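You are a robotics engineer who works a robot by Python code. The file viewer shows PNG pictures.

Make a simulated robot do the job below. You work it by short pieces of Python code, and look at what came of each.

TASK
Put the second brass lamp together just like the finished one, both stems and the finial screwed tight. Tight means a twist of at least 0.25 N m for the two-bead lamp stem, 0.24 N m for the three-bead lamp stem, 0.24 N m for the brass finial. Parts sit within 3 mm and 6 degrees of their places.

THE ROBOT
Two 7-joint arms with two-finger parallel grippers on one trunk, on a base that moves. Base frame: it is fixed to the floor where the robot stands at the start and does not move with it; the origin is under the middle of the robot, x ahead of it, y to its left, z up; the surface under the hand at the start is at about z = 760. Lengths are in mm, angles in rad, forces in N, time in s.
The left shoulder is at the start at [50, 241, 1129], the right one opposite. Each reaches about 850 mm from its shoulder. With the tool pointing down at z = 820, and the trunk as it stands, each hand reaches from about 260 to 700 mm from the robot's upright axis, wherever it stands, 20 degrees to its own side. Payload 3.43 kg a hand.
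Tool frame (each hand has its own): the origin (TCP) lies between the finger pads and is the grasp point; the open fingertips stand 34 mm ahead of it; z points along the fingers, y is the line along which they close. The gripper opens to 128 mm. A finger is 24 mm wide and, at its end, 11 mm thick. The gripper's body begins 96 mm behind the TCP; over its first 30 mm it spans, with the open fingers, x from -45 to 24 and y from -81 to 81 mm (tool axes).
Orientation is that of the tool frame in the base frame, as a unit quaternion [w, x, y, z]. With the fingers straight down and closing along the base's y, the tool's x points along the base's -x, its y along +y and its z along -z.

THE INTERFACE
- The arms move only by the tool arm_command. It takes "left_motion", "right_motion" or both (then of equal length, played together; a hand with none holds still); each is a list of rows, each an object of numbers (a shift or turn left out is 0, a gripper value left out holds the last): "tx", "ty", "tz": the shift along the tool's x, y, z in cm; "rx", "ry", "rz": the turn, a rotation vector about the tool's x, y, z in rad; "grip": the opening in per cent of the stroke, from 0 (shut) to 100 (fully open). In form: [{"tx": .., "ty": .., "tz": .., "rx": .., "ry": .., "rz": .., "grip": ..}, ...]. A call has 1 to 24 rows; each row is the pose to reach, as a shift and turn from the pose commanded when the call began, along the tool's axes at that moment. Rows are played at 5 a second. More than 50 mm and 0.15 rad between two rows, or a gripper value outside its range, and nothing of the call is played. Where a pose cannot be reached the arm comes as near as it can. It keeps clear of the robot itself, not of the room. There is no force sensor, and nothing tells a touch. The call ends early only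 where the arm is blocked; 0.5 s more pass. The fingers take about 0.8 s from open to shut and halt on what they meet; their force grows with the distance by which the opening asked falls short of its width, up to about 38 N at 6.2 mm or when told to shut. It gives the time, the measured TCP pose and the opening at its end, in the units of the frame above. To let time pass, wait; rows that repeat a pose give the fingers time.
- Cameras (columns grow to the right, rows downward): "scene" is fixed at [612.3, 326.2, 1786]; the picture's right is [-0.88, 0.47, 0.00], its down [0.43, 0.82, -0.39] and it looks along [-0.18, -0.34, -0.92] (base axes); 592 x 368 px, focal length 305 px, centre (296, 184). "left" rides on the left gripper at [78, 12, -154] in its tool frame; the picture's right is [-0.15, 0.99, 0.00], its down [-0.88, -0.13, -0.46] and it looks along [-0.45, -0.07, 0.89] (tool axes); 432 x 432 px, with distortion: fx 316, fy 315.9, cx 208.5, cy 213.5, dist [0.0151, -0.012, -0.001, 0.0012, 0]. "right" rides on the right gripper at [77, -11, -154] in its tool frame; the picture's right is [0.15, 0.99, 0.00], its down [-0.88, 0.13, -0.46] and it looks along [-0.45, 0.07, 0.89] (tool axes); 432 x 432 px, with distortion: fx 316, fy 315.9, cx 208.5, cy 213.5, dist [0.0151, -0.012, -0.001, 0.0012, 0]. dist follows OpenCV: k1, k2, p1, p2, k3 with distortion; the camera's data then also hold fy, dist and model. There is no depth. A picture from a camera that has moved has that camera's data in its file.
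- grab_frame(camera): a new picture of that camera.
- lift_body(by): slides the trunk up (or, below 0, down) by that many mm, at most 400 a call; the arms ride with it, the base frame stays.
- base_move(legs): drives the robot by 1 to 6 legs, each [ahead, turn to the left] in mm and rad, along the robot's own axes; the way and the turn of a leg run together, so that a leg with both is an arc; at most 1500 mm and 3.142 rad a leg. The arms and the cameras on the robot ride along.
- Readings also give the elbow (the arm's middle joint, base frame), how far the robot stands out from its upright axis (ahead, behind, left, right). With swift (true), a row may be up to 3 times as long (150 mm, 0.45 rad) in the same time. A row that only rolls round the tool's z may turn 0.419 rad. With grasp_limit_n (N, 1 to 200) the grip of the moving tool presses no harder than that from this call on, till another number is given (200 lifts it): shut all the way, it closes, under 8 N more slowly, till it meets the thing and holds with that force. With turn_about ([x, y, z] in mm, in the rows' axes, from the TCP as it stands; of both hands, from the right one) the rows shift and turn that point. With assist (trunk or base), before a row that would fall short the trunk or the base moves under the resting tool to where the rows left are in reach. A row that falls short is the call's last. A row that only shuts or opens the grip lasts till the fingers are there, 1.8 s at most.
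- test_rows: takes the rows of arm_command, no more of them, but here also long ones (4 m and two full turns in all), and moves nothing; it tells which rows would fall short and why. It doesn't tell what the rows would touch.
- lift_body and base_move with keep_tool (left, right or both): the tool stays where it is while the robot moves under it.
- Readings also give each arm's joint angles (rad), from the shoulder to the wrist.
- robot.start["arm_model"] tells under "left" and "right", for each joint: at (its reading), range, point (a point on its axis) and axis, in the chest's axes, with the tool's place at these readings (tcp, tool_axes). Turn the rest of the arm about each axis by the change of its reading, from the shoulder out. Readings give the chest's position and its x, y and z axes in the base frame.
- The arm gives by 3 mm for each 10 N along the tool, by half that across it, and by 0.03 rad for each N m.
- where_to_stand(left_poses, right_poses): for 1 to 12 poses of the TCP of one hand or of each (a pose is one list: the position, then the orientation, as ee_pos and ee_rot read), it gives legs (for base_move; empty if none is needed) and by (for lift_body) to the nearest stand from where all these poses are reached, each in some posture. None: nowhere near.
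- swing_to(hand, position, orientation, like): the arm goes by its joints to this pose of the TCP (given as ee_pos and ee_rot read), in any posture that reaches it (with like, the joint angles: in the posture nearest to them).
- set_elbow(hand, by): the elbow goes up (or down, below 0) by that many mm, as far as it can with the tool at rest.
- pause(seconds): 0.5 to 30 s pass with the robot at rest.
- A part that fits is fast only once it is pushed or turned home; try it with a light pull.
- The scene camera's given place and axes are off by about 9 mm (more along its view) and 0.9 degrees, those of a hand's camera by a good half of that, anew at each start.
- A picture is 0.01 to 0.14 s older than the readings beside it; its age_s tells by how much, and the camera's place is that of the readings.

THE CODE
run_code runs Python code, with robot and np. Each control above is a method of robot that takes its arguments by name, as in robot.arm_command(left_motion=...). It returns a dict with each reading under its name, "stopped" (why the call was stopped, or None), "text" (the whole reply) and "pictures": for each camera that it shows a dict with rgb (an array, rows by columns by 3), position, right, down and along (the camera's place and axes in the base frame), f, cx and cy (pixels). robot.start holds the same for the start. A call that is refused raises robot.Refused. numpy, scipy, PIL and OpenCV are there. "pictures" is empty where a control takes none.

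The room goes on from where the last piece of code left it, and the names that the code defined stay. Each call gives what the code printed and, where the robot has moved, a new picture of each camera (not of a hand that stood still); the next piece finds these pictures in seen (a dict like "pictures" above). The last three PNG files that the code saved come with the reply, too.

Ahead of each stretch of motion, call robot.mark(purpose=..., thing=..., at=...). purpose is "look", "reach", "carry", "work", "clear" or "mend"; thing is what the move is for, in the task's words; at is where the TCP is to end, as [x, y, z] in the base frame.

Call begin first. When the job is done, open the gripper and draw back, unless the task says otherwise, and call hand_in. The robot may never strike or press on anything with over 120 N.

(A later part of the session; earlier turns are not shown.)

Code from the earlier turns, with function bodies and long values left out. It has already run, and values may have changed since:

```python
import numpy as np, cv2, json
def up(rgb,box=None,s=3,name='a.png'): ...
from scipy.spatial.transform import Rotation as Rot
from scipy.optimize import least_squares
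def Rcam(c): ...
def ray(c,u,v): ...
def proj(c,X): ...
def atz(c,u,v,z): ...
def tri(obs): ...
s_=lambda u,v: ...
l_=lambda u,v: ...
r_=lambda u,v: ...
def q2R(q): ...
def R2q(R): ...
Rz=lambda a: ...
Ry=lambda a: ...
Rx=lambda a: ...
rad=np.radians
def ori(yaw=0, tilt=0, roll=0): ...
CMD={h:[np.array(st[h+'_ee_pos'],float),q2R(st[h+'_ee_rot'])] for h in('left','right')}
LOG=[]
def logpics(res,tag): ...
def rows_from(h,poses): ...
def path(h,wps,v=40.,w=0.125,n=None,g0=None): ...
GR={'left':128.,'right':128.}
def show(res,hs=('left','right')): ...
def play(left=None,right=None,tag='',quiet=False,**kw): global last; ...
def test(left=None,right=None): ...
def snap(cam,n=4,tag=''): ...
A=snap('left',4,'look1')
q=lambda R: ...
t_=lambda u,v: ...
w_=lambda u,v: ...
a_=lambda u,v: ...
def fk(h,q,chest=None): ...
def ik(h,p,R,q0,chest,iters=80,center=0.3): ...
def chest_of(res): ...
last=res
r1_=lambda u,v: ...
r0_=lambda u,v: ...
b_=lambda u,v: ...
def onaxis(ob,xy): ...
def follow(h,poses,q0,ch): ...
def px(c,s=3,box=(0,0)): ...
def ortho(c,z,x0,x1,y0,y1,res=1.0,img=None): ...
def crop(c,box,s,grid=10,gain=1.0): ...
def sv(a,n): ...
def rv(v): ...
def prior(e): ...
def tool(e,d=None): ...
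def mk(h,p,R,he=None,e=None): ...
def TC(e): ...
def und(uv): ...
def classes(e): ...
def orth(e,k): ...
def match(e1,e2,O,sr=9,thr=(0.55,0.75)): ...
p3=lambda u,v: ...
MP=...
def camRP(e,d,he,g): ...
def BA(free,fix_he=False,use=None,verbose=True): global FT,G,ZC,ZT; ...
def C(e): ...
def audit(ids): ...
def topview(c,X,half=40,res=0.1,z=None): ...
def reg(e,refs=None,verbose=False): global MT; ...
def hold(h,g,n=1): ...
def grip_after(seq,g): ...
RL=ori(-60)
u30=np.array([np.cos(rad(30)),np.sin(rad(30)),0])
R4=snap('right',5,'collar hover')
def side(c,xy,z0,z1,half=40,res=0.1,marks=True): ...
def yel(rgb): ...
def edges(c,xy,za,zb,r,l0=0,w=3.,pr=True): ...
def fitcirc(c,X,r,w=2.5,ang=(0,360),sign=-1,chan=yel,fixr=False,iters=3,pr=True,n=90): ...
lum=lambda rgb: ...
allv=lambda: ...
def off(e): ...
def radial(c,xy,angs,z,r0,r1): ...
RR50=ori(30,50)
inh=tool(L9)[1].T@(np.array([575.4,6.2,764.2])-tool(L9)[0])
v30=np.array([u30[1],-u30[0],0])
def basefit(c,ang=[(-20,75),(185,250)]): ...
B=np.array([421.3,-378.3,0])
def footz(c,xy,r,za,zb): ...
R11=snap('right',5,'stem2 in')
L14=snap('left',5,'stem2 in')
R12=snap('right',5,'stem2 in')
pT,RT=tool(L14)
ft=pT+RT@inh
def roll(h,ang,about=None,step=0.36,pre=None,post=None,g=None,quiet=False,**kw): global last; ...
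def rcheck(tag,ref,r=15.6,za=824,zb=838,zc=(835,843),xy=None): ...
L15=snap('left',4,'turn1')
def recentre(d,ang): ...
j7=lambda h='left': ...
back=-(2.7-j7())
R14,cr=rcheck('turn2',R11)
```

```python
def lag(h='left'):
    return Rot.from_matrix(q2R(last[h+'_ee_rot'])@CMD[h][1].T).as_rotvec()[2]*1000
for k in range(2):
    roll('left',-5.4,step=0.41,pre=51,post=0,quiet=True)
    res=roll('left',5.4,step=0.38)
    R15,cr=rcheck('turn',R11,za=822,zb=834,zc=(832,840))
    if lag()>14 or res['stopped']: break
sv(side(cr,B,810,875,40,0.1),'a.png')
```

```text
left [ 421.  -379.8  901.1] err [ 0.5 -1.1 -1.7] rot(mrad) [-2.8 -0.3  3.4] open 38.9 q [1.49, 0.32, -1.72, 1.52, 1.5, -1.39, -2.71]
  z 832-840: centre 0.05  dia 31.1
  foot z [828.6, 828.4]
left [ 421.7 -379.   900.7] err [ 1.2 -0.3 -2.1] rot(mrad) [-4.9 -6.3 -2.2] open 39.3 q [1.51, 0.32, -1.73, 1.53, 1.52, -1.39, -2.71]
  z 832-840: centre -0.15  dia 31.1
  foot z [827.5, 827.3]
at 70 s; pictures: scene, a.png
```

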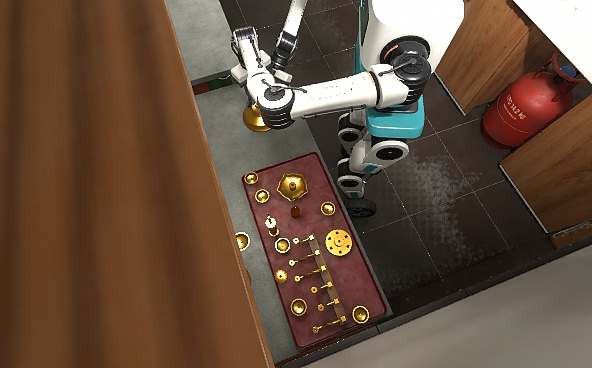

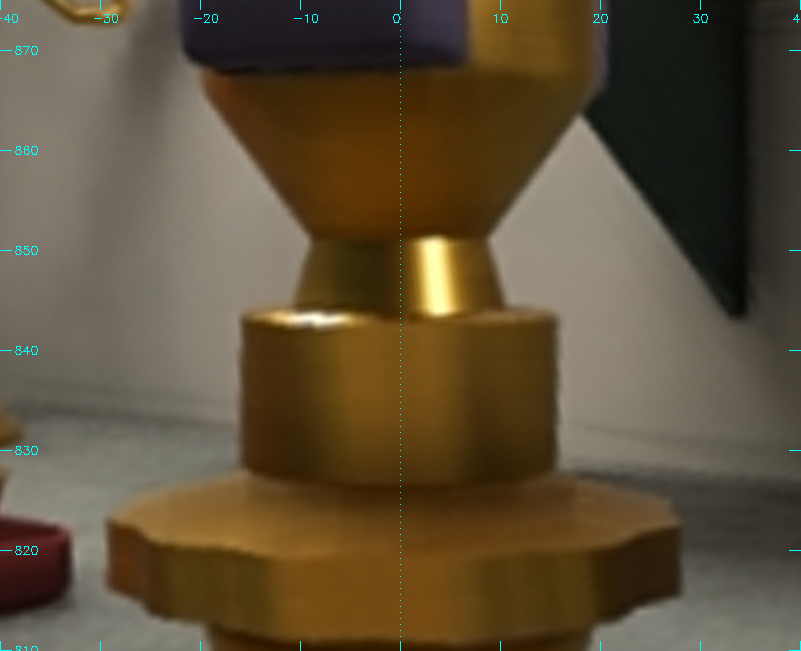

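```python
roll('left',-5.4,step=0.41,pre=51,post=0,quiet=False,grasp_limit_n=22)
for seg in (3.0,1.2,1.2):
    res=roll('left',seg,step=0.33)
    R16,cr=rcheck('turn',R11,za=822,zb=834,zc=(832,840)); L16=snap('left',3,'turn'); print('lag',lag(),Rot.from_matrix(prior(L16)[1]@CMD['left'][1].T).as_rotvec()*1000)
    if lag()>12 or res['stopped']: break
sv(side(cr,B,770,875,60,0.12),'a.png')
```

```text
left [ 420.2 -378.4  902.2] err [-0.3  0.3 -0.6] rot(mrad) [ 1.8 -3.6 -2.4] open 39.4 q [1.42, 0.33, -1.59, 1.52, 1.43, -1.5, 2.68]
left [ 421.5 -376.5  902. ] err [ 1.   2.2 -0.8] rot(mrad) [12.  -4.5  1. ] open 39.4 q [1.48, 0.32, -1.68, 1.52, 1.49, -1.44, -0.31]
  z 832-840: centre 0.25  dia 31.1
  foot z [827.0, 826.5]
lag 1.0051723523562004 [10.8 -5.2  1.4]
left [ 423.5 -377.5  901.6] err [ 3.   1.2 -1.2] rot(mrad) [ 1.9 -2.1  5.1] open 39.4 q [1.47, 0.33, -1.68, 1.52, 1.48, -1.42, -1.51]
  z 832-840: centre 0.15  dia 31.1
  foot z [826.6, 826.5]
lag 5.116417663601841 [ 0.9 -2.8  5.3]
left [ 421.6 -380.3  901.3] err [ 1.1 -1.6 -1.5] rot(mrad) [-6.9 -2.2 -2.2] open 39.4 q [1.49, 0.32, -1.71, 1.52, 1.5, -1.4, -2.71]
  z 832-840: centre 0.00  dia 31.0
  foot z [826.3, 825.9]
lag -2.224252155943475 [-6.2 -2.6 -2. ]
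at 81 s; pictures: scene, a.png
```

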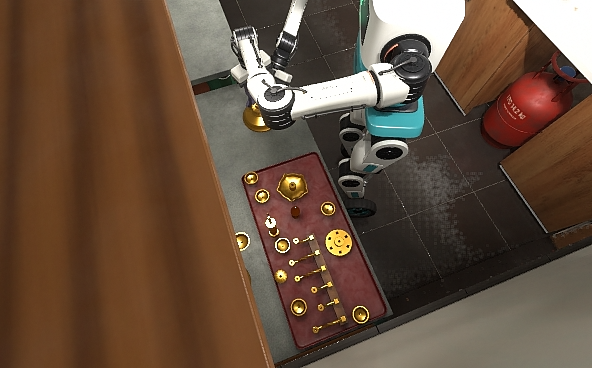

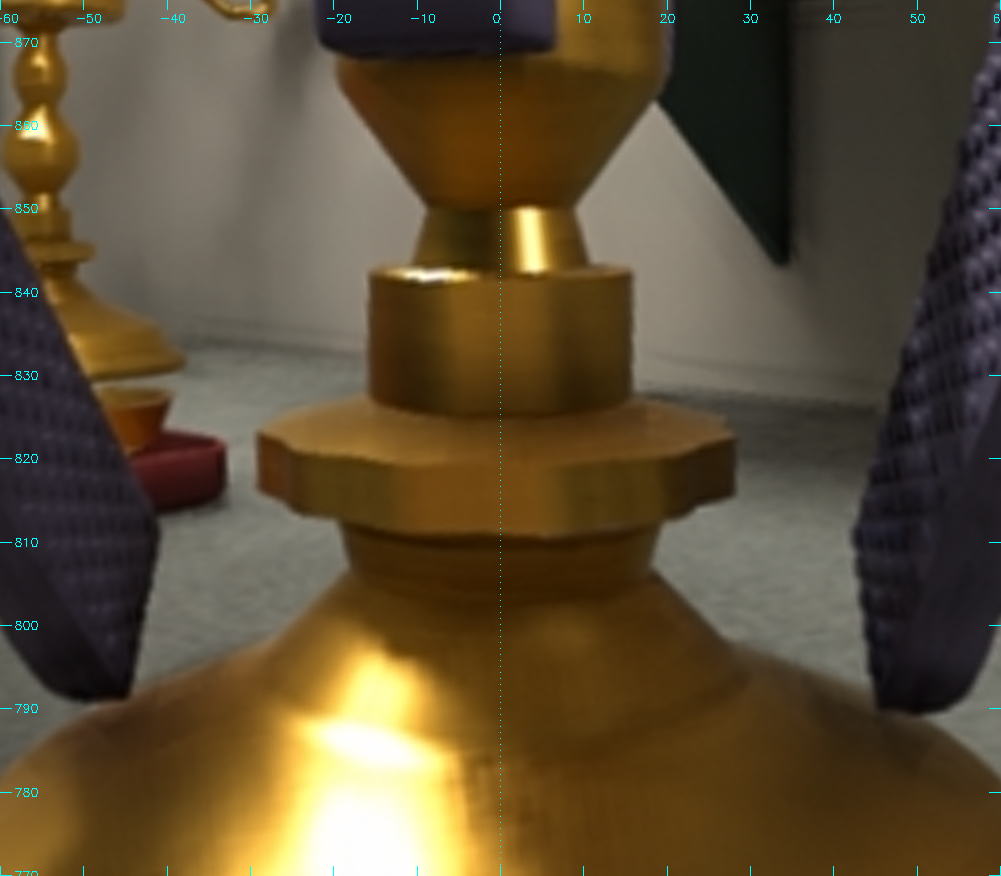

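```python
def zshift(e1,e2,xy,za,zb,half=18):
    a=side(C(e1),xy,za,zb,half,0.1,False)[0]; b=side(C(e2),xy,za-3,zb+3,half+1.5,0.1,False)[0]
    f=lambda x:yel(x)*60+lum(x)*0.3
    r=cv2.matchTemplate(f(b).astype(np.float32),f(a).astype(np.float32),cv2.TM_CCOEFF_NORMED); i,j=np.unravel_index(r.argmax(),r.shape)
    return round(-(i-30)*0.1,2),round((j-15)*0.1,2)
rs=[e for e in LOG if e['cam']=='right' and e['tag'].startswith('turn')]
print([zshift(a,b,B,838,860) for a,b in zip(rs,rs[1:])])
roll('left',-5.4,step=0.41,pre=51,post=0,quiet=False)
prev=R16
for seg in (1.2,1.4,1.4,1.4):
    res=roll('left',seg,step=0.3)
    R17,cr=rcheck('turn',R11,za=822,zb=834,zc=(832,840)); print('lag',lag(),'advance',zshift(prev,R17,B,838,860)); prev=R17
    if lag()>11 or res['stopped']: break
sv(side(cr,B,770,875,60,0.12),'a.png')
```

```text
[(np.float64(-1.1), np.float64(-0.5)), (np.float64(-1.1), np.float64(0.2)), (np.float64(-1.2), np.float64(-0.2)), (np.float64(-0.7), np.float64(0.5)), (np.float64(-0.1), np.float64(-0.1)), (np.float64(-0.2), np.float64(-0.2))]
left [ 419.9 -378.8  902.7] err [-0.6 -0.1 -0.1] rot(mrad) [-3.6  2.7 -5.1] open 39.4 q [1.35, 0.33, -1.51, 1.52, 1.37, -1.54, 2.67]
left [ 421.1 -378.7  902.5] err [ 0.6 -0.  -0.3] rot(mrad) [ 6.8  5.1 16.2] open 39.7 q [1.39, 0.33, -1.57, 1.51, 1.41, -1.51, 1.48]
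  z 832-840: centre 0.30  dia 31.0
  foot z [826.3, 826.0]
lag 16.160795293767485 advance (np.float64(-0.1), np.float64(0.3))
at 87 s; pictures: scene, left, a.png
```

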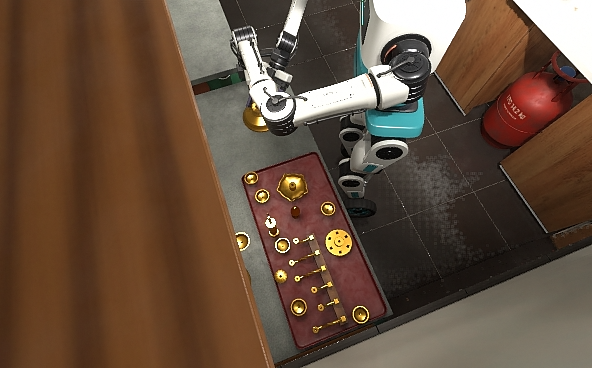

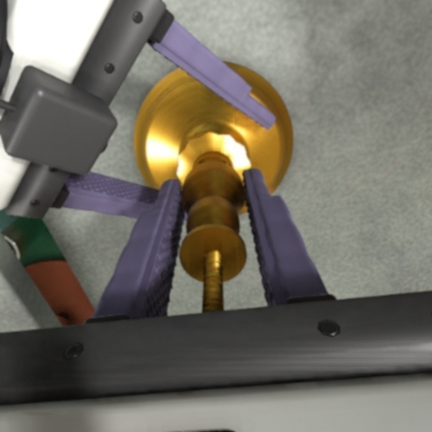

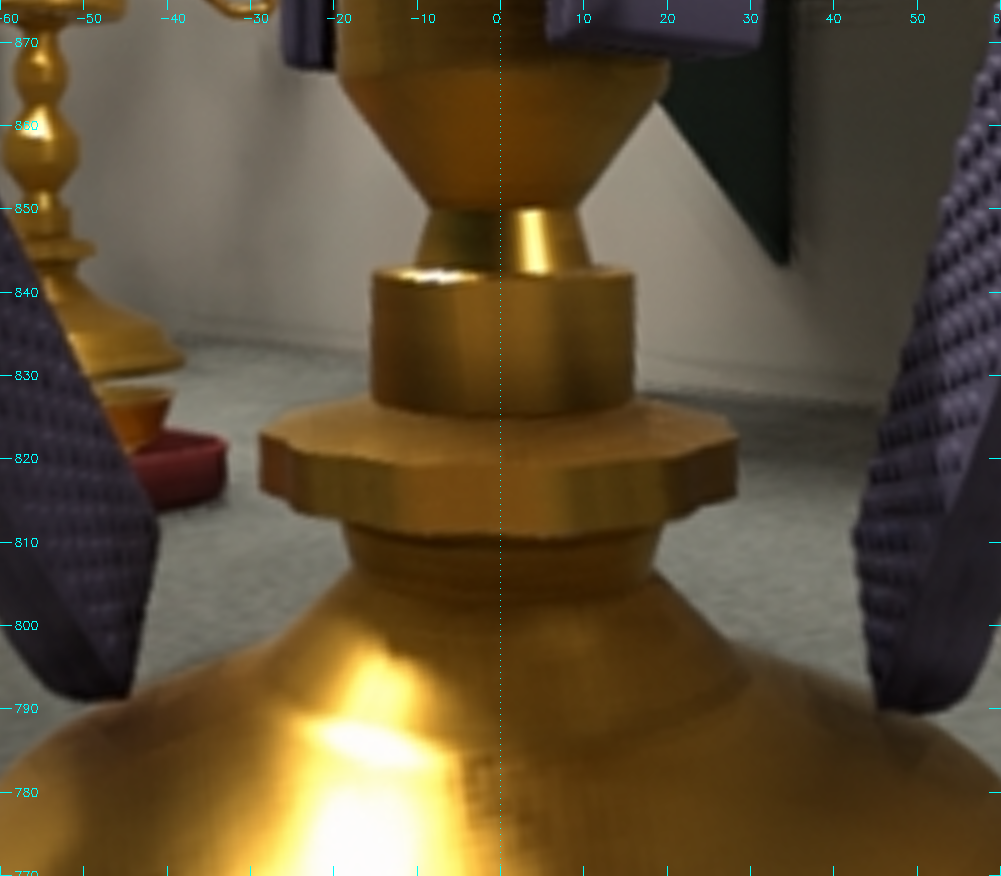

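```python
res=roll('left',0.35,step=0.12,g=0,grasp_limit_n=30)
R18,cr=rcheck('snug',R11,za=822,zb=834,zc=(832,840)); print('lag',lag(),'advance',zshift(prev,R18,B,838,860))
L17=snap('left',4,'snug'); cl=reg(L17)
sv(np.hstack([side(C(R17),B,770,875,45,0.15),side(cr,B,770,875,45,0.15)]),'a.png')
```

```text
left [ 421.1 -378.8  902.7] err [ 0.6 -0.1 -0.1] rot(mrad) [ 5.7 -1.8 21.8] open 38.8 q [1.39, 0.33, -1.58, 1.52, 1.4, -1.5, 1.15]
  z 832-840: centre 0.20  dia 31.0
  foot z [826.3, 826.0]
lag 21.76421254889159 advance (np.float64(0.0), np.float64(0.0))
reg 47 [(26, 0, 30), (24, 0, 30), (28, 0, 30), (32, 0, 30)]
47 left vs ee [-0.8  0.6 -0.5] [-0.4  0.1  1.2] vs cam [-1.1  0.4  0.1] [ 0.2  1.1 -1.5] vs cmd [-0.3  0.5 -0.6] [ 5.4 -1.7 23. ]
at 89 s; pictures: scene, left, a.png
```

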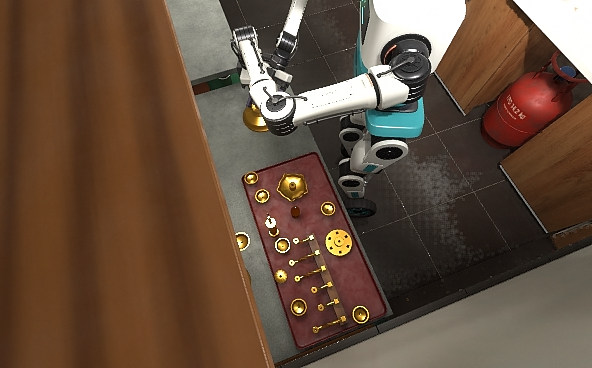

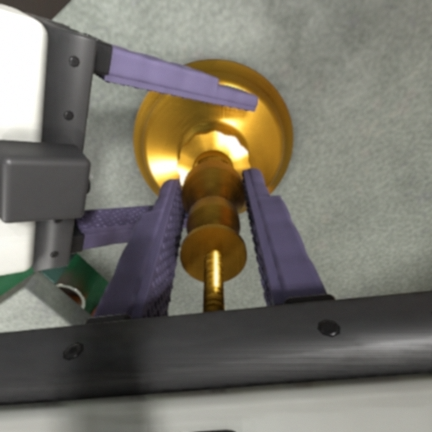

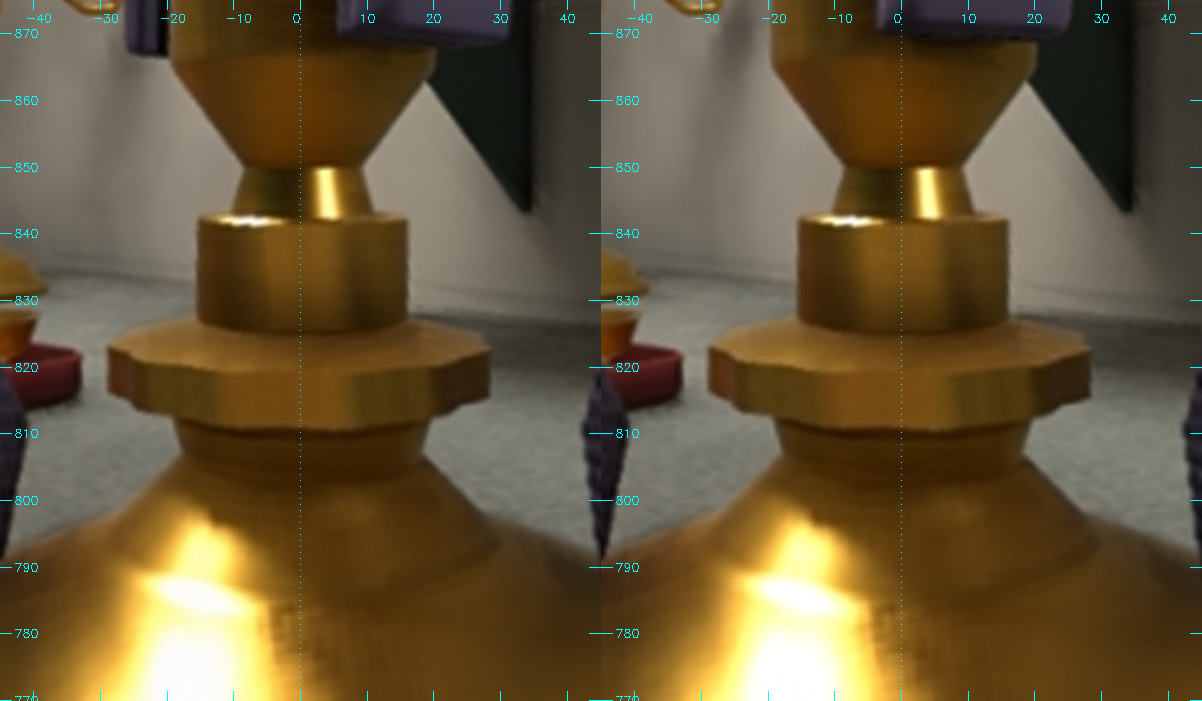

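```python
XP=BA(allv())
cA=C(A); FLx=tri([(C(R4),)+px(R4,4,(90,100))(805,768)[1:],(cA,)+b_(502,995)[1:]])[0]; print('finished axis',FLx)
cups={'L':[(126,700),(634,733),(628,594)],'S':[(266,580),(685,503),(365,518)]}
def f(x):
    r=[]
    for k,(rr,zz,a0) in zip('LS',[(x[1],x[2],0),(x[3],x[4],60)]):
        for uv,a in zip(cups[k],(78,198,318)):
            t=rad(a+a0+x[0]); r+=list(proj(cA,[FLx[0]+x[5]+rr*np.cos(t),FLx[1]+x[6]+rr*np.sin(t),zz])[0]-b_(*uv)[1:])
    return np.r_[r,x[5:7]]
cups['S']=[(266,580),(685,503),(365,518)]
s=least_squares(f,[0,125,1000,90,1040,0,0]); print(s.x,np.round(s.fun,1))
sv(side(C(R4),FLx,880,1080,170,0.3),'a.png')
for i in(2,9,11): fitcirc(C(LOG[i]),[410,208.4,777.5],44,3,ang={2:(150,330),9:(230,400),11:(-170,10)}[i],sign=-1)
for n in XP: print(n,XP[n])
```

```text
rms match 1.23 pts 0.52 fing 1.09 prior 0.92
HE {'left': array([ 1.4,  0.5, -1.4, 16.3,  1.5, -0.4]), 'right': array([ 2. , -0.8,  5.7, -1. ,  3. , -1.9])} Z 759.49 763.63 G [-0.7 -1.3  0.7] FT [11.9 33.3]
sd [0.2 0.2 0.4 0.6 0.6 0.7 0.2 0.2 0.4 0.7 0.6 0.6 0.3 0.5 0.5 0.7 1.  0.1 0.3]
finished axis [788.7 157.6 872.9]
[   4.8  119.8  992.    84.8 1039.8   -0.     0.3] [-0.2 -0.5  0.  -0.2  0.2  0.9 -0.1 -0.3 -0.   0.2 -0.2  0.2 -0.   0.3]
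  circle (408.71, 206.66, 777.5) r 45.47  n 45/45 mad 0.23
  circle (412.15, 207.94, 777.5) r 42.95  n 40/42 mad 0.29
  circle (410.29, 206.16, 777.5) r 45.41  n 45/45 mad 0.35
hubhole [409.5 207.5 793.2]
collar [425.8 353.7 774.4]
dishhole [452.9 -40.9 796.6]
block1 [484.6 154.4 794. ]
block2 [490.6 206.1 793.7]
fintip [490.5  52.3 841.1]
small [626.1 214.1 777.5]
oldstud [ 462.2 -334.   840.4]
stud2 [575.3   6.2 922.6]
sock0 [377.9 202.3 776.8]
sock1 [389.5 232.6 777.5]
sock2 [420.9 237.4 778.2]
sock3 [441.  212.3 777.6]
sock4 [429.8 182.7 777.5]
sock5 [398.3 177.7 777.3]
stud3 [584.9  75.2 951.7]
at 89 s; pictures: a.png
```

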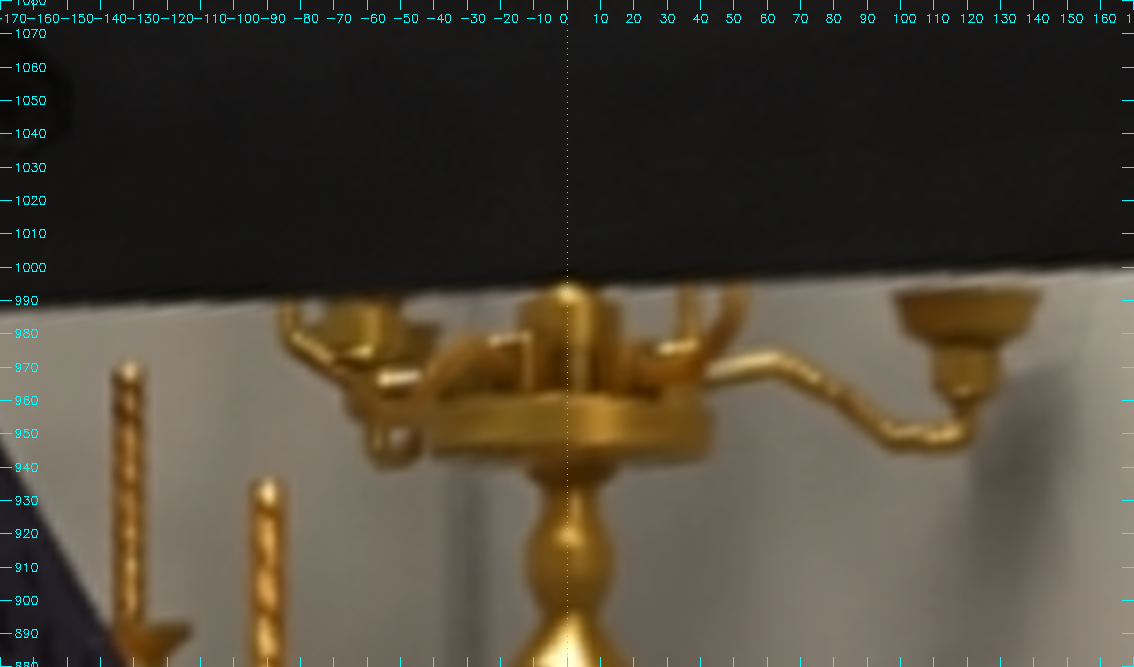

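```python
HB=np.array([409.6,207.4,0]); RH=ori(-33)
p0,R0_=CMD['left']; print('yaw now',np.degrees(np.arctan2(-R0_[1,0],-R0_[0,0])))
robot.mark(purpose='clear',thing='two-bead lamp stem',at=(p0+[0,0,130]).tolist())
play(left=hold('left',56),quiet=True,grasp_limit_n=200)
lp=path('left',[(p0+[0,2,95],R0_,56),(p0+[10,60,150],RH,56),([465,-20,1000],RH,56),(HB+[5,-15,900],RH,54),(HB+[0,0,850],RH,52)],v=46)
rv_=B-152*u30+[0,0,983]
rp=path('right',[(CMD['right'][0]-12*u30+[0,0,25],RR50,100),(CMD['right'][0]-90*u30+[0,0,100],RR50,120),(rv_,RR50,128)],v=25)
print(len(lp),len(rp)); test(left=lp,right=rp+[rp[-1]]*(len(lp)-len(rp)))
robot.mark(purpose='reach',thing='hub with six sockets',at=(HB+[0,0,813]).tolist())
res=play(left=lp,right=rp)
L18=snap('left',5,'hub pre'); cl=reg(L18); R19=snap('right',5,'view2'); cr=reg(R19)
up(L18['rgb'],(60,40,380,320),3,'l.png'); sv(side(cr,B,740,1080,150,0.3),'a.png')
```

```text
yaw now -35.79784181537453
20 10
every row is in reach
left [411.9 207.3 848.6] err [ 2.3 -0.1 -1.4] rot(mrad) [-0.6 -1.9 -4.3] open 53.1 q [1.35, 2.14, -1.93, 2.07, 1.4, -1.04, -0.08]
right [ 289.9 -453.6  982.7] err [ 0.2  0.7 -0.3] rot(mrad) [-0.7 -4.8  2.5] open 128.3 q [1.54, 1.12, -1.85, 2.34, -2.08, 0.5, -2.79]
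reg 48 []
48 left vs ee [-0.6  0.4 -0.7] [ 1.  -0.5  0.9] vs cam [ 0.6 -0.4  0.7] [-1.   0.5 -0.9] vs cmd [ 1.7  0.3 -2.1] [ 0.5 -2.4 -3.4]
reg 49 [(10, 0, 30), (5, 0, 30), (7, 0, 30), (17, 0, 25)]
49 right vs ee [0.3 0.2 0.2] [-0.4  1.3  0.5] vs cam [ 0.4  1.  -0.1] [-0.9 -0.8  0.5] vs cmd [ 0.5  0.9 -0.1] [-1.1 -3.5  3. ]
at 95 s; pictures: scene, right, left, l.png, a.png
```

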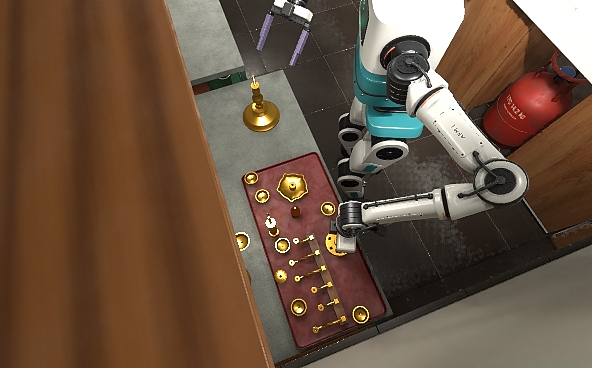

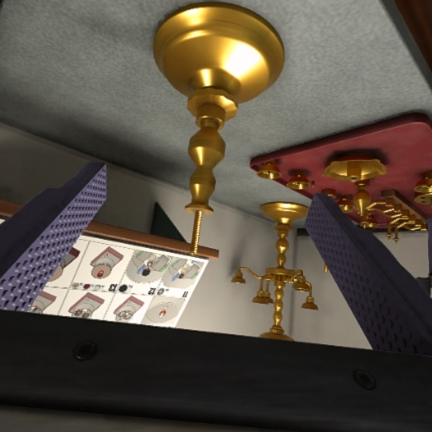

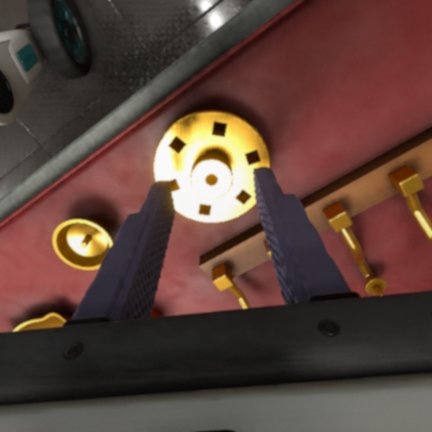

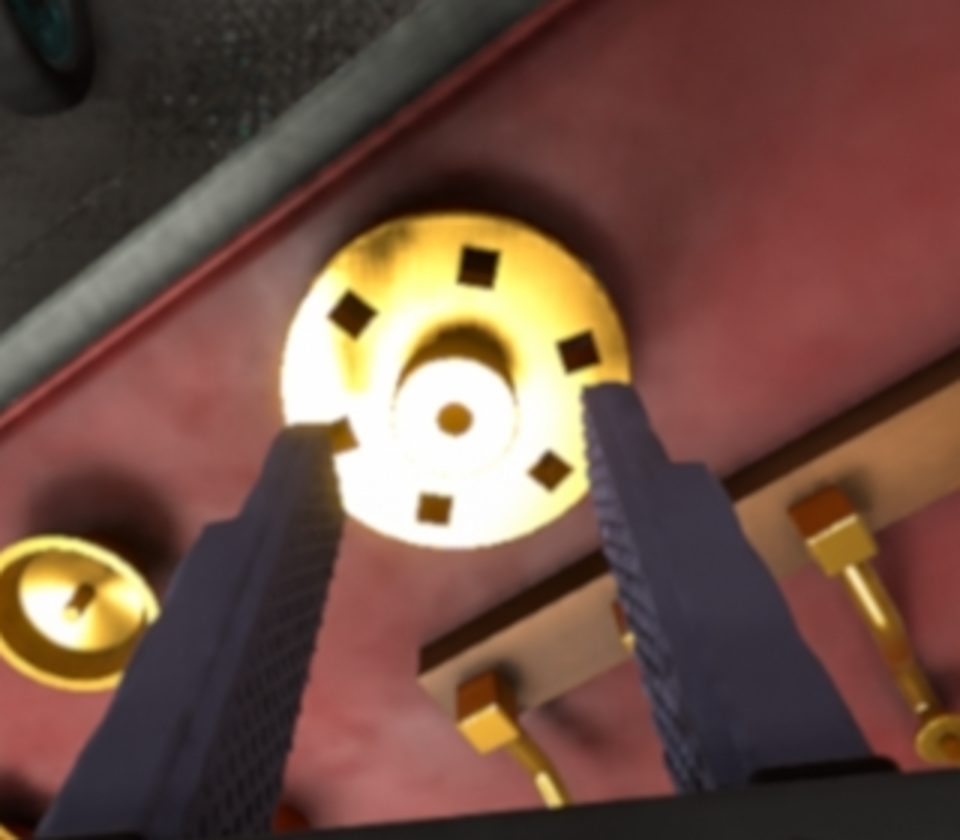

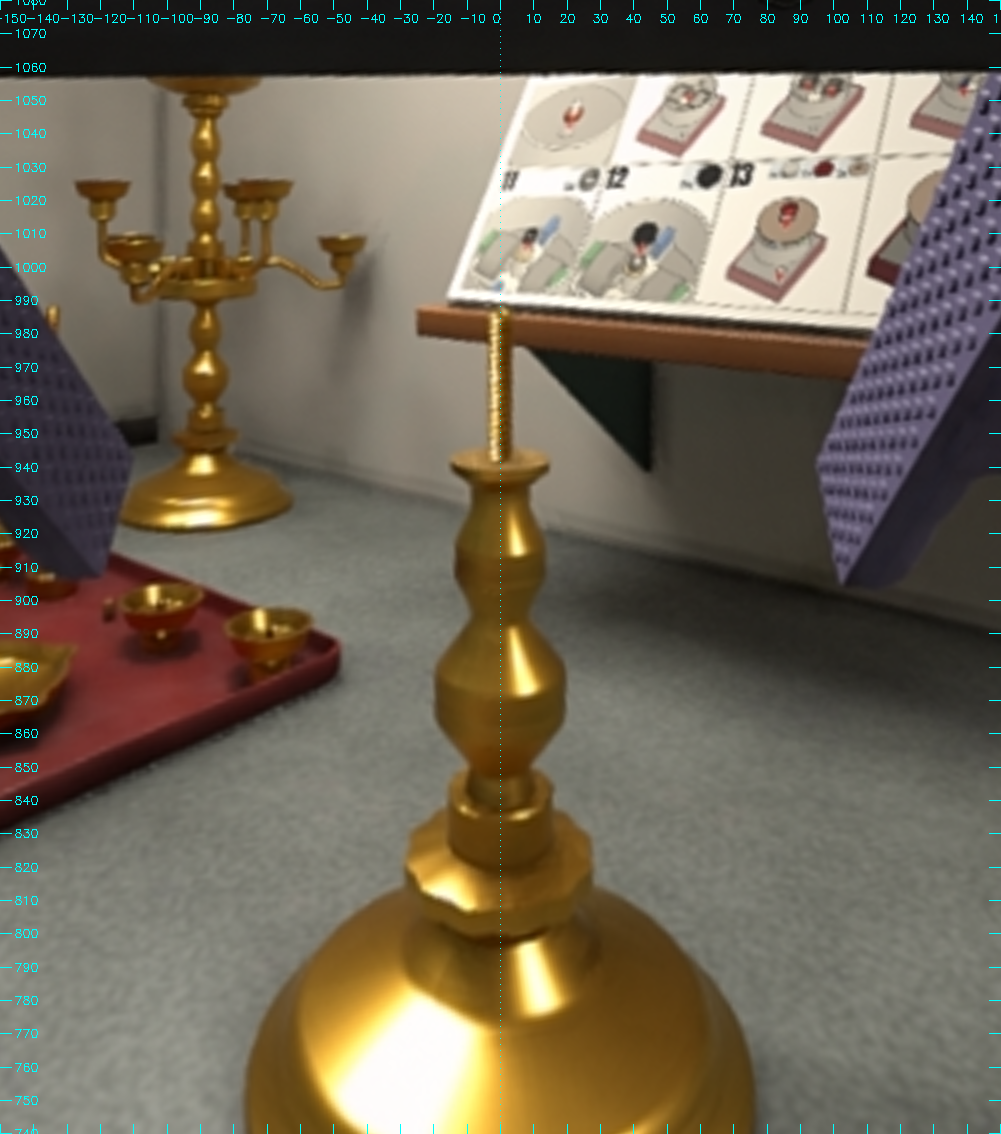

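```python
def blob(e,u,v,r=7,dark=True):
    """sub-pixel centre of a dark hole"""
    g=lum(e['rgb']); 
    for it in range(3):
        ui,vi=int(round(u)),int(round(v)); w=g[vi-r-3:vi+r+4,ui-r-3:ui+r+4]; vv,uu=np.mgrid[vi-r-3:vi+r+4,ui-r-3:ui+r+4]
        d=np.hypot(uu-u,vv-v); out=np.median(w[(d>r+1)&(d<r+3)]); inn=np.percentile(w[d<r*0.6],80)
        m=np.clip((out-w)/(out-inn)*2-0.5,0,1)*(d<r+2); u,v=(uu*m).sum()/m.sum(),(vv*m).sum()/m.sum()
    return float(u),float(v)
q_=px(L18,3,(60,40)); i=L18['id']
MP['hubhole'][i]=blob(L18,*q_(454,418)[1:],6)
for uv in [(478,267),(579,351),(550,470),(434,509),(352,314)]:
    b=blob(L18,*q_(*uv)[1:],8); X=atz(C(L18),*b,777.5); k=int(np.argmin([np.linalg.norm(X-XP['sock%d'%j]) for j in range(6)])); MP['sock%d'%k][i]=b
MP['block1'][i]=q_(489,728)[1:]
XP=BA([i],fix_he=True); audit([i])
for n in XP: print(n,XP[n])
SK=np.array([XP.get('sock%d'%k,[np.nan]*3) for k in range(6)]); d=SK-XP['hubhole']; print(np.degrees(np.arctan2(d[:,1],d[:,0]))%60,np.hypot(d[:,0],d[:,1]))
tgt=np.array([XP['hubhole'][0],XP['hubhole'][1],813.5])-off(L18); print(tgt)
res=play(left=grip_after(path('left',[(tgt,RH,46)],v=14),0))
L19=snap('left',5,'hub held'); 
up(L19['rgb'],(110,90,320,290),4,'l.png')
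```

```text
rms match None pts 0.48 fing 1.09 prior 0.84
48 left vs ee [-1.5  0.8 -1.4] [ 1.1 -0.3  1.1] vs cam [-0.3  0.  -0.1] [-1.   0.8 -0.7] vs cmd [ 0.8  0.7 -2.8] [ 0.5 -2.2 -3.2]
hubhole [409.5 207.4 793.4]
block1 [484.5 154.4 794.2]
sock0 [377.9 202.3 776.8]
sock1 [389.4 232.6 777.6]
sock2 [421.1 237.6 777.9]
sock3 [441.1 212.3 777.6]
sock4 [429.7 182.6 777.7]
[9.2 8.7 9.1 8.9 9.1 nan] [32.  32.2 32.3 31.9 32.   nan]
[408.8 206.7 816.3]
left [408.4 208.  816. ] err [-0.4  1.3 -0.3] rot(mrad) [ 0.   0.  -4.3] open 29.1 q [1.38, 2.08, -2.06, 2.02, 1.35, -0.94, -0.04]
at 97 s; pictures: scene, left, l.png
```

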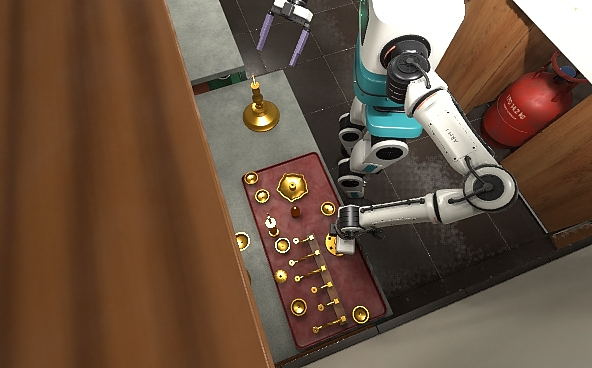

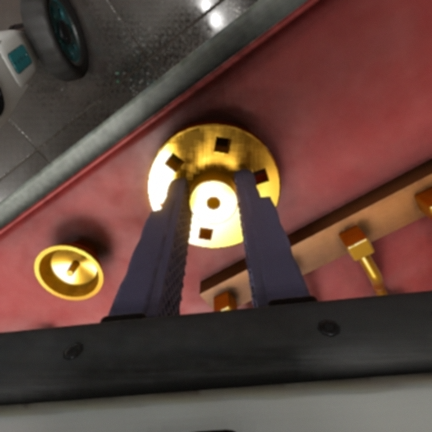

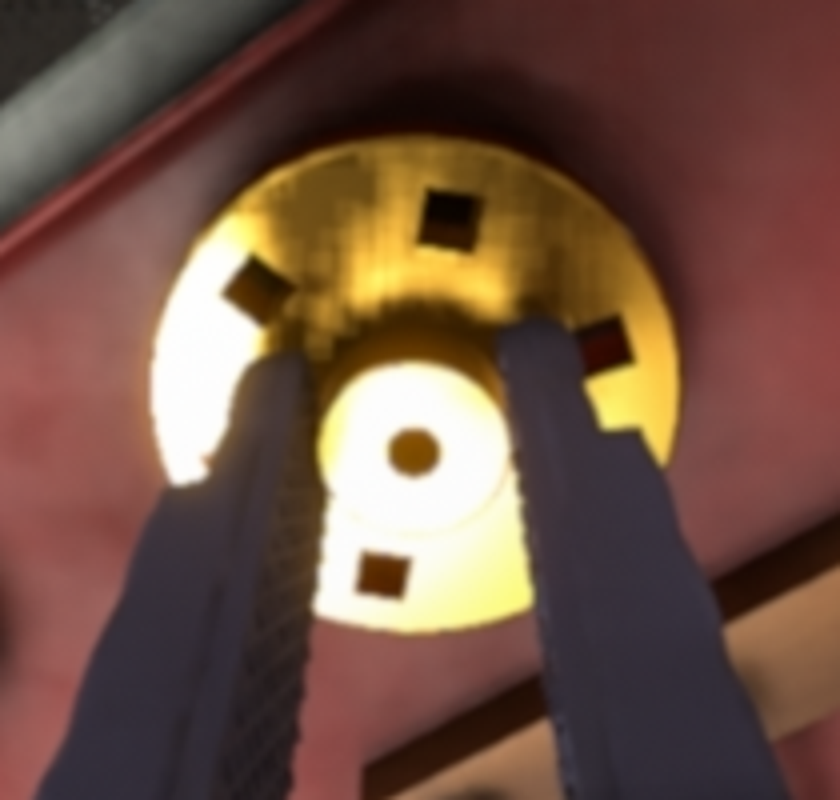

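```python
hov=B+[0,0,1050]
lp=path('left',[(CMD['left'][0]+[2,-5,55],ori(-34),None),([465,20,985],ori(-44),None),([440,-280,1075],ori(-57),None),(hov+[0,3,14],RL,None),(hov,RL,None)],v=44)
test(left=lp)
robot.mark(purpose='carry',thing='hub with six sockets',at=(B+[0,0,993]).tolist())
res=play(left=lp)
L20=snap('left',5,'hub hover'); cl=reg(L20); R20=snap('right',5,'hub hover'); cr=reg(R20)
up(L20['rgb'],(110,50,320,290),4,'l.png'); sv(side(cr,B,925,1045,60,0.12),'a.png')
edges(cr,B,950,975,3.5); edges(cr,B,1001,1008,45)
```

```text
every row is in reach
left [ 421.1 -378.2 1049.7] err [-0.2  0.1 -0.3] rot(mrad) [ 0.   0.  -4.5] open 29.2 q [1.63, 0.32, -1.44, 1.53, 1.62, -1.73, 0.71]
reg 51 [(24, 0, 30), (26, 0, 30), (28, 0, 30), (32, 0, 30)]
51 left vs ee [-0.1 -0.7 -1.8] [0.6 0.1 1.2] vs cam [ 0.2  0.4 -0.2] [-2.9 -0.5  0.3] vs cmd [-0.3 -0.6 -2.1] [ 0.6  0.1 -3.3]
reg 52 [(49, 0, 30), (10, 0, 30), (5, 0, 30), (7, 0, 30)]
52 right vs ee [-0.  -0.3  0. ] [-0.2 -1.7  0.3] vs cam [ 0.1  0.5 -0.3] [ 0.1 -1.5  0.8] vs cmd [ 0.5  0.4 -0.5] [ 0.2 -3.4  3.4]
  z 950-975: centre 0.10  dia 5.4
  z 1001-1008: centre -0.70  dia 94.6
at 101 s; pictures: scene, left, l.png, a.png
```

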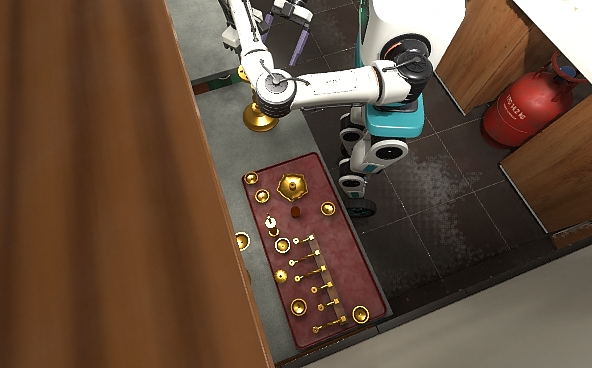

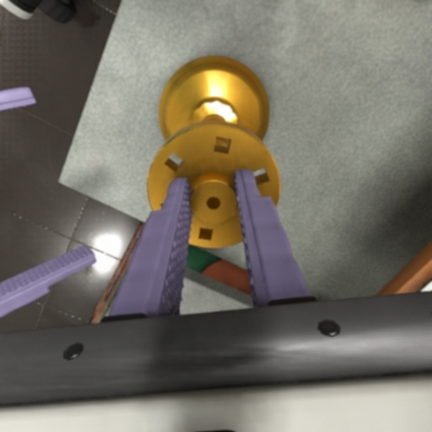

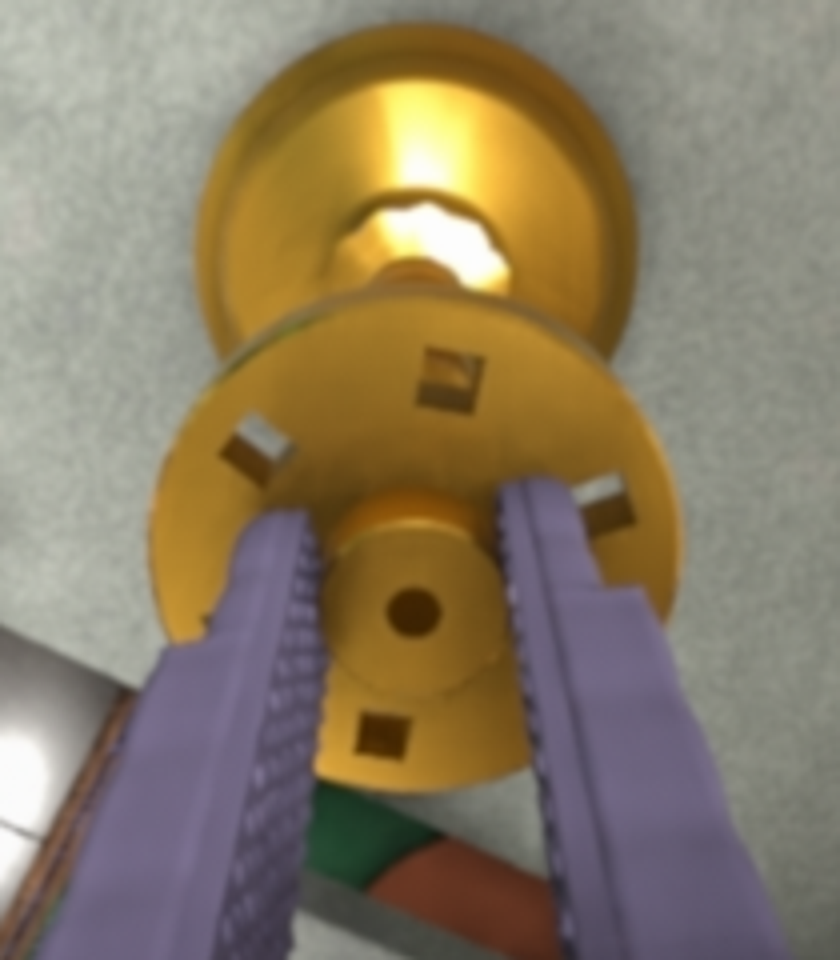

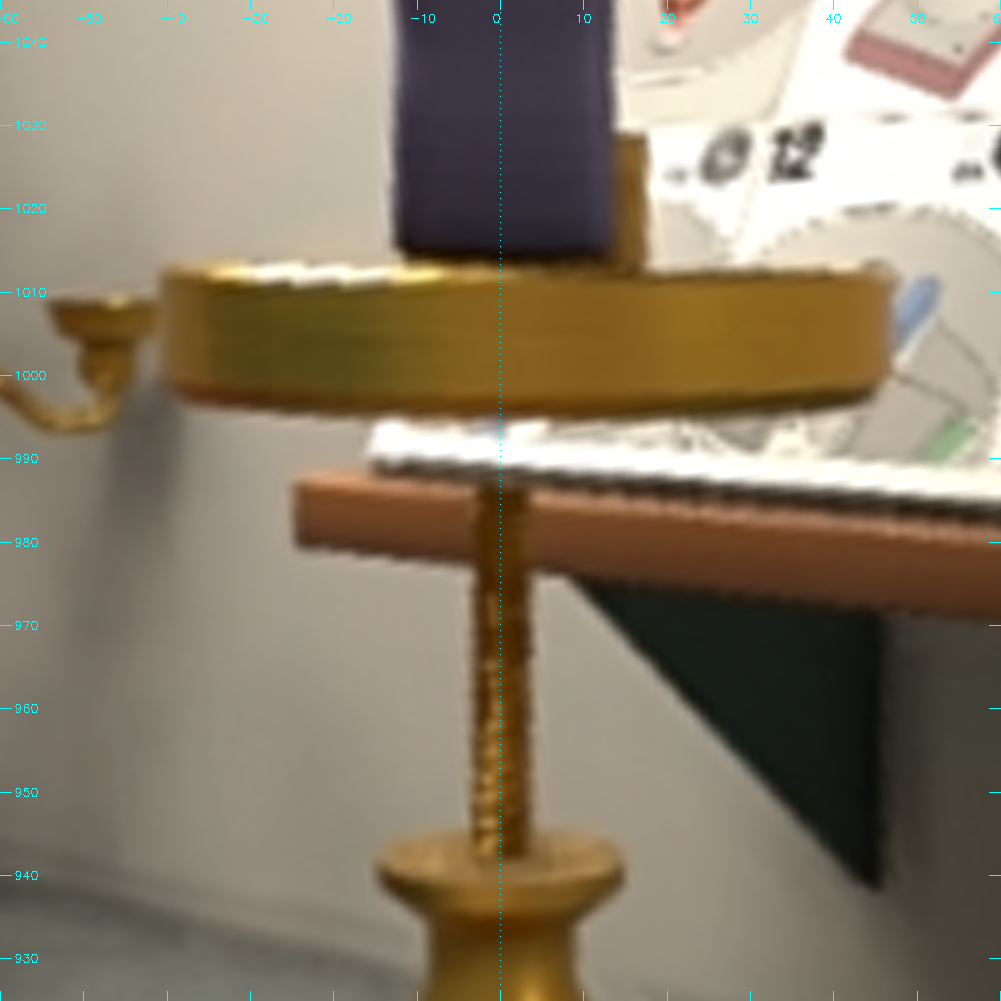

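```python
uv_=lambda X:(round(float((np.array(X)[:2]-B[:2])@u30[:2]),2),round(float((np.array(X)[:2]-B[:2])@v30[:2]),2))
edges(cr,B,1000,1008,44,l0=3,w=2); edges(cr,B,978,984,3.4,w=2)
Xb,_=basefit(cl,[(10,230)]); print('base',uv_(Xb))
hb=blob(L20,213,202.5,6); X=atz(cl,*hb,1028.8); print('hole',X,uv_(X),'tool',uv_(tool(L20)[0]))
X,_=fitcirc(cl,[X[0],X[1],1012.5],44,2,ang=[(40,70),(175,215),(280,320),(0,40)]); print('disc',uv_(X))
for e in (L15,L17,L14):
    p,R=tool(e); c=C(e); yaw=np.degrees(np.arctan2(-R[1,0],-R[0,0])); o,d=ray(c,*blob(e,213,290,6)) if False else (None,None)
    s_,rt=edges(c,B,950,965,3.4,w=2) if False else (None,None)
sv(np.hstack([side(C(e),B,900,990,20,0.1) for e in (L14,L15,L17)]),'a.png')
for e in (L14,L15,L17):
    Xb,_=basefit(C(e),[(-10,135),(185,250)] if e is L14 else [(250,400)] if e is L15 else [(20,150)]); print(uv_(Xb),side(C(e),B,900,901,1,0.1,False)[3])
```

```text
z 1000-1008: centre 3.50  dia 86.2
  z 978-984: centre -0.05  dia 5.3
  circle (420.53, -378.51, 762.5) r 74.08  n 55/55 mad 0.11
base (-0.77, -0.21)
hole [ 422.  -380.5 1028.8] (-0.47, 2.22) tool (-0.59, 0.39)
  circle (421.76, -380.27, 1012.5) r 43.15  n 36/37 mad 0.14
disc (-0.59, 1.94)
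  circle (420.88, -378.31, 762.5) r 74.43  n 51/52 mad 0.09
(-0.37, -0.2) [-0.9 -0.4]
  circle (419.56, -377.62, 762.5) r 75.51  n 36/37 mad 0.08
(-1.16, -1.46) [0.9 0.4]
  circle (420.90, -378.13, 762.5) r 74.42  n 32/32 mad 0.05
(-0.26, -0.35) [-0.7 -0.7]
at 101 s; pictures: a.png
```

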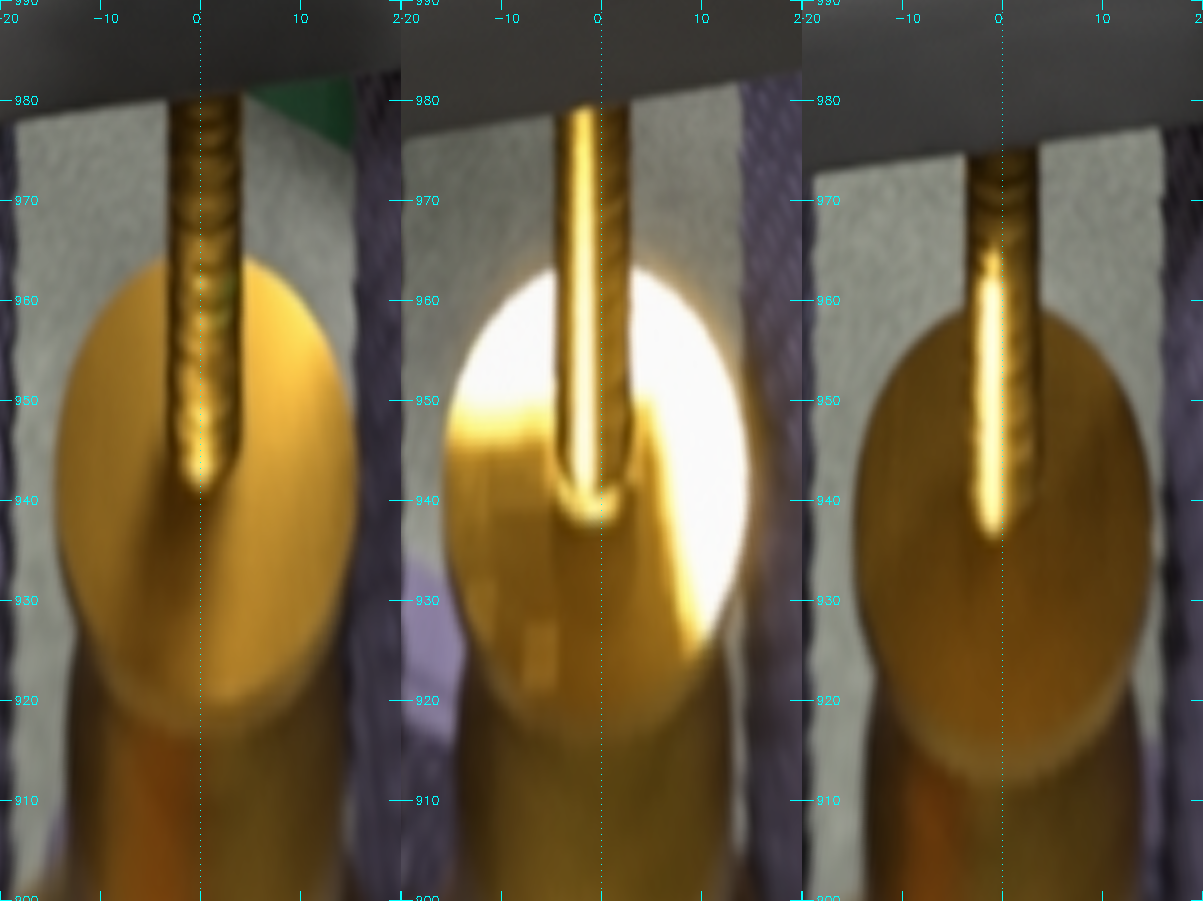

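```python
B=B-0.45*u30
p1=CMD['left'][0]-2.7*v30+0.05*u30+[0,0,-8]
res=play(left=path('left',[(p1,RL,None)],v=4))
L21=snap('left',5,'hub hover'); cl=reg(L21); R21=snap('right',5,'hub hover'); cr=reg(R21)
edges(cr,B,993,1001,43.7,w=2); edges(cr,B,950,975,3.4,w=2)
Xb,_=basefit(cl,[(10,230)]); print('base',uv_(Xb))
X=atz(cl,*blob(L21,213,202.5,6),tool(L21)[0][2]-19.1); print('hole',X,uv_(X))
sv(side(cr,B,965,1030,55,0.11),'a.png')
```

```text
left [ 419.6 -375.8 1040.5] err [-0.4  0.1 -1.5] rot(mrad) [ 0.   0.  -4.5] open 29.2 q [1.61, 0.34, -1.44, 1.55, 1.61, -1.71, 0.72]
reg 53 [(51, 0, 30), (24, 0, 30), (26, 0, 30), (28, 0, 30)]
53 left vs ee [-0.   0.  -0.7] [ 1.  -0.8  1.1] vs cam [ 0.3 -0.8 -0.6] [-3.  -1.5 -0.9] vs cmd [-0.4  0.2 -2.2] [ 1.  -0.8 -3.4]
reg 54 [(52, 0, 30), (49, 0, 30), (10, 0, 30), (5, 0, 30)]
54 right vs ee [-0.2 -0.3  0.1] [-0.  -1.7  0. ] vs cam [-0.1  0.4 -0.2] [ 0.2 -1.6  0.6] vs cmd [ 0.4  0.3 -0.5] [ 0.3 -3.5  3.1]
  z 993-1001: centre 0.15  dia 85.9
  z 950-975: centre 0.05  dia 5.7
  circle (420.49, -378.45, 762.5) r 74.11  n 55/55 mad 0.15
base (-0.32, -0.27)
hole [ 420.6 -377.3 1020.7] (0.4, -1.24)
at 103 s; pictures: scene, left, a.png
```

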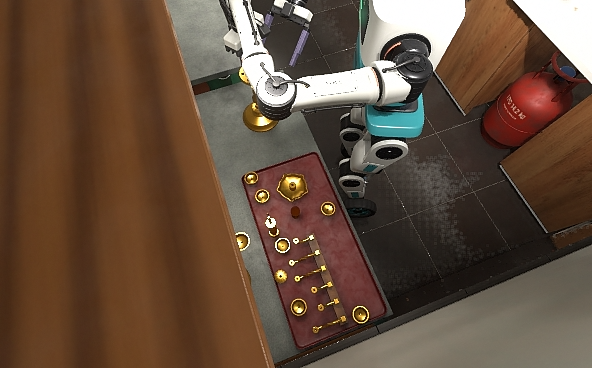

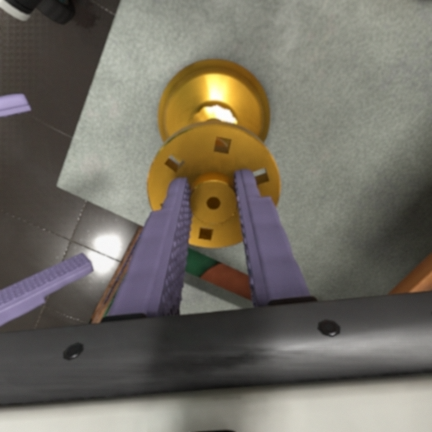

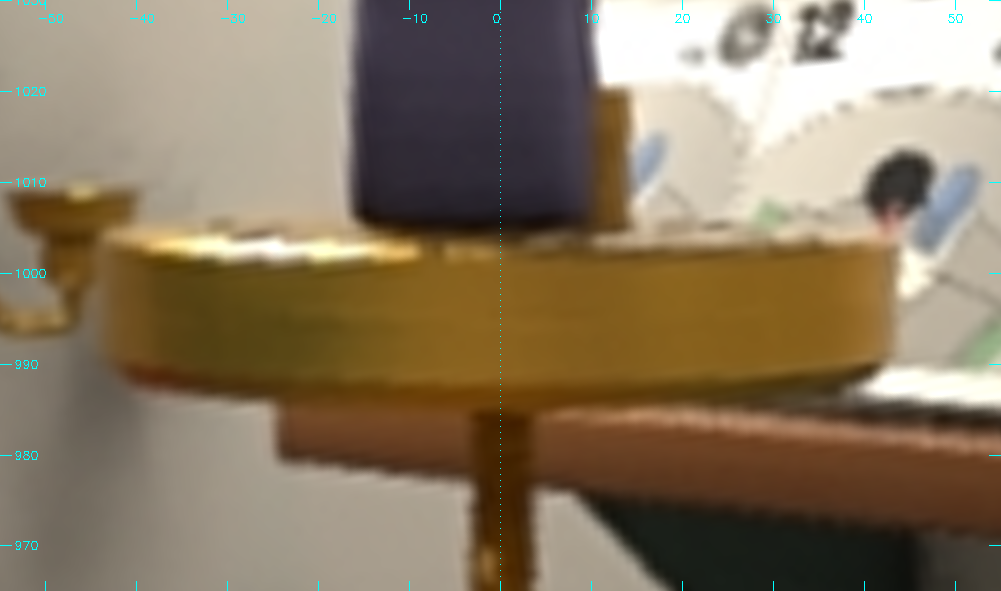

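```python
def zerr(h='left'): return last[h+'_ee_pos'][2]-CMD[h][0][2]
p1=CMD['left'][0]-0.5*u30+0.15*v30
res=play(left=path('left',[(p1+[0,0,-1.5],RL,None),(p1+[0,0,-9],RL,None)],v=4))
if zerr()<1.5:
    res=play(left=path('left',[(p1+[0,0,-47.5],RL,None)],v=10))
L22=snap('left',5,'hub down'); cl=reg(L22); R22=snap('right',5,'hub down'); cr=reg(R22)
sv(side(cr,B,910,1000,55,0.11),'a.png'); up(L22['rgb'],(110,90,320,290),4,'l.png')
```

```text
left [ 419.3 -376.3 1031.1] err [-0.3  0.  -1.9] rot(mrad) [ 2.7  0.7 -4.5] open 29.2 q [1.6, 0.34, -1.45, 1.55, 1.6, -1.7, 0.72]
left [ 419.7 -375.9  994. ] err [ 0.1  0.4 -0.5] rot(mrad) [ 0.   0.  -4.5] open 29.2 q [1.53, 0.34, -1.48, 1.57, 1.54, -1.65, 0.72]
reg 55 [(53, 0, 30), (51, 0, 30), (24, 0, 30), (26, 0, 30)]
55 left vs ee [-0.6 -0.8 -0. ] [ 1.2 -0.2  0.3] vs cam [-0.3 -1.9  0.9] [-1.3 -0.8 -1.6] vs cmd [-0.6 -0.3 -0.5] [ 1.2 -0.2 -4.2]
reg 56 [(54, 0, 30), (52, 0, 30), (49, 0, 30), (10, 0, 30)]
56 right vs ee [-0.1 -0.4  0. ] [-0.1 -1.2 -0. ] vs cam [-0.   0.4 -0.2] [ 0.2 -1.   0.5] vs cmd [ 0.4  0.2 -0.5] [ 0.3 -3.   3. ]
at 105 s; pictures: scene, left, a.png, l.png
```

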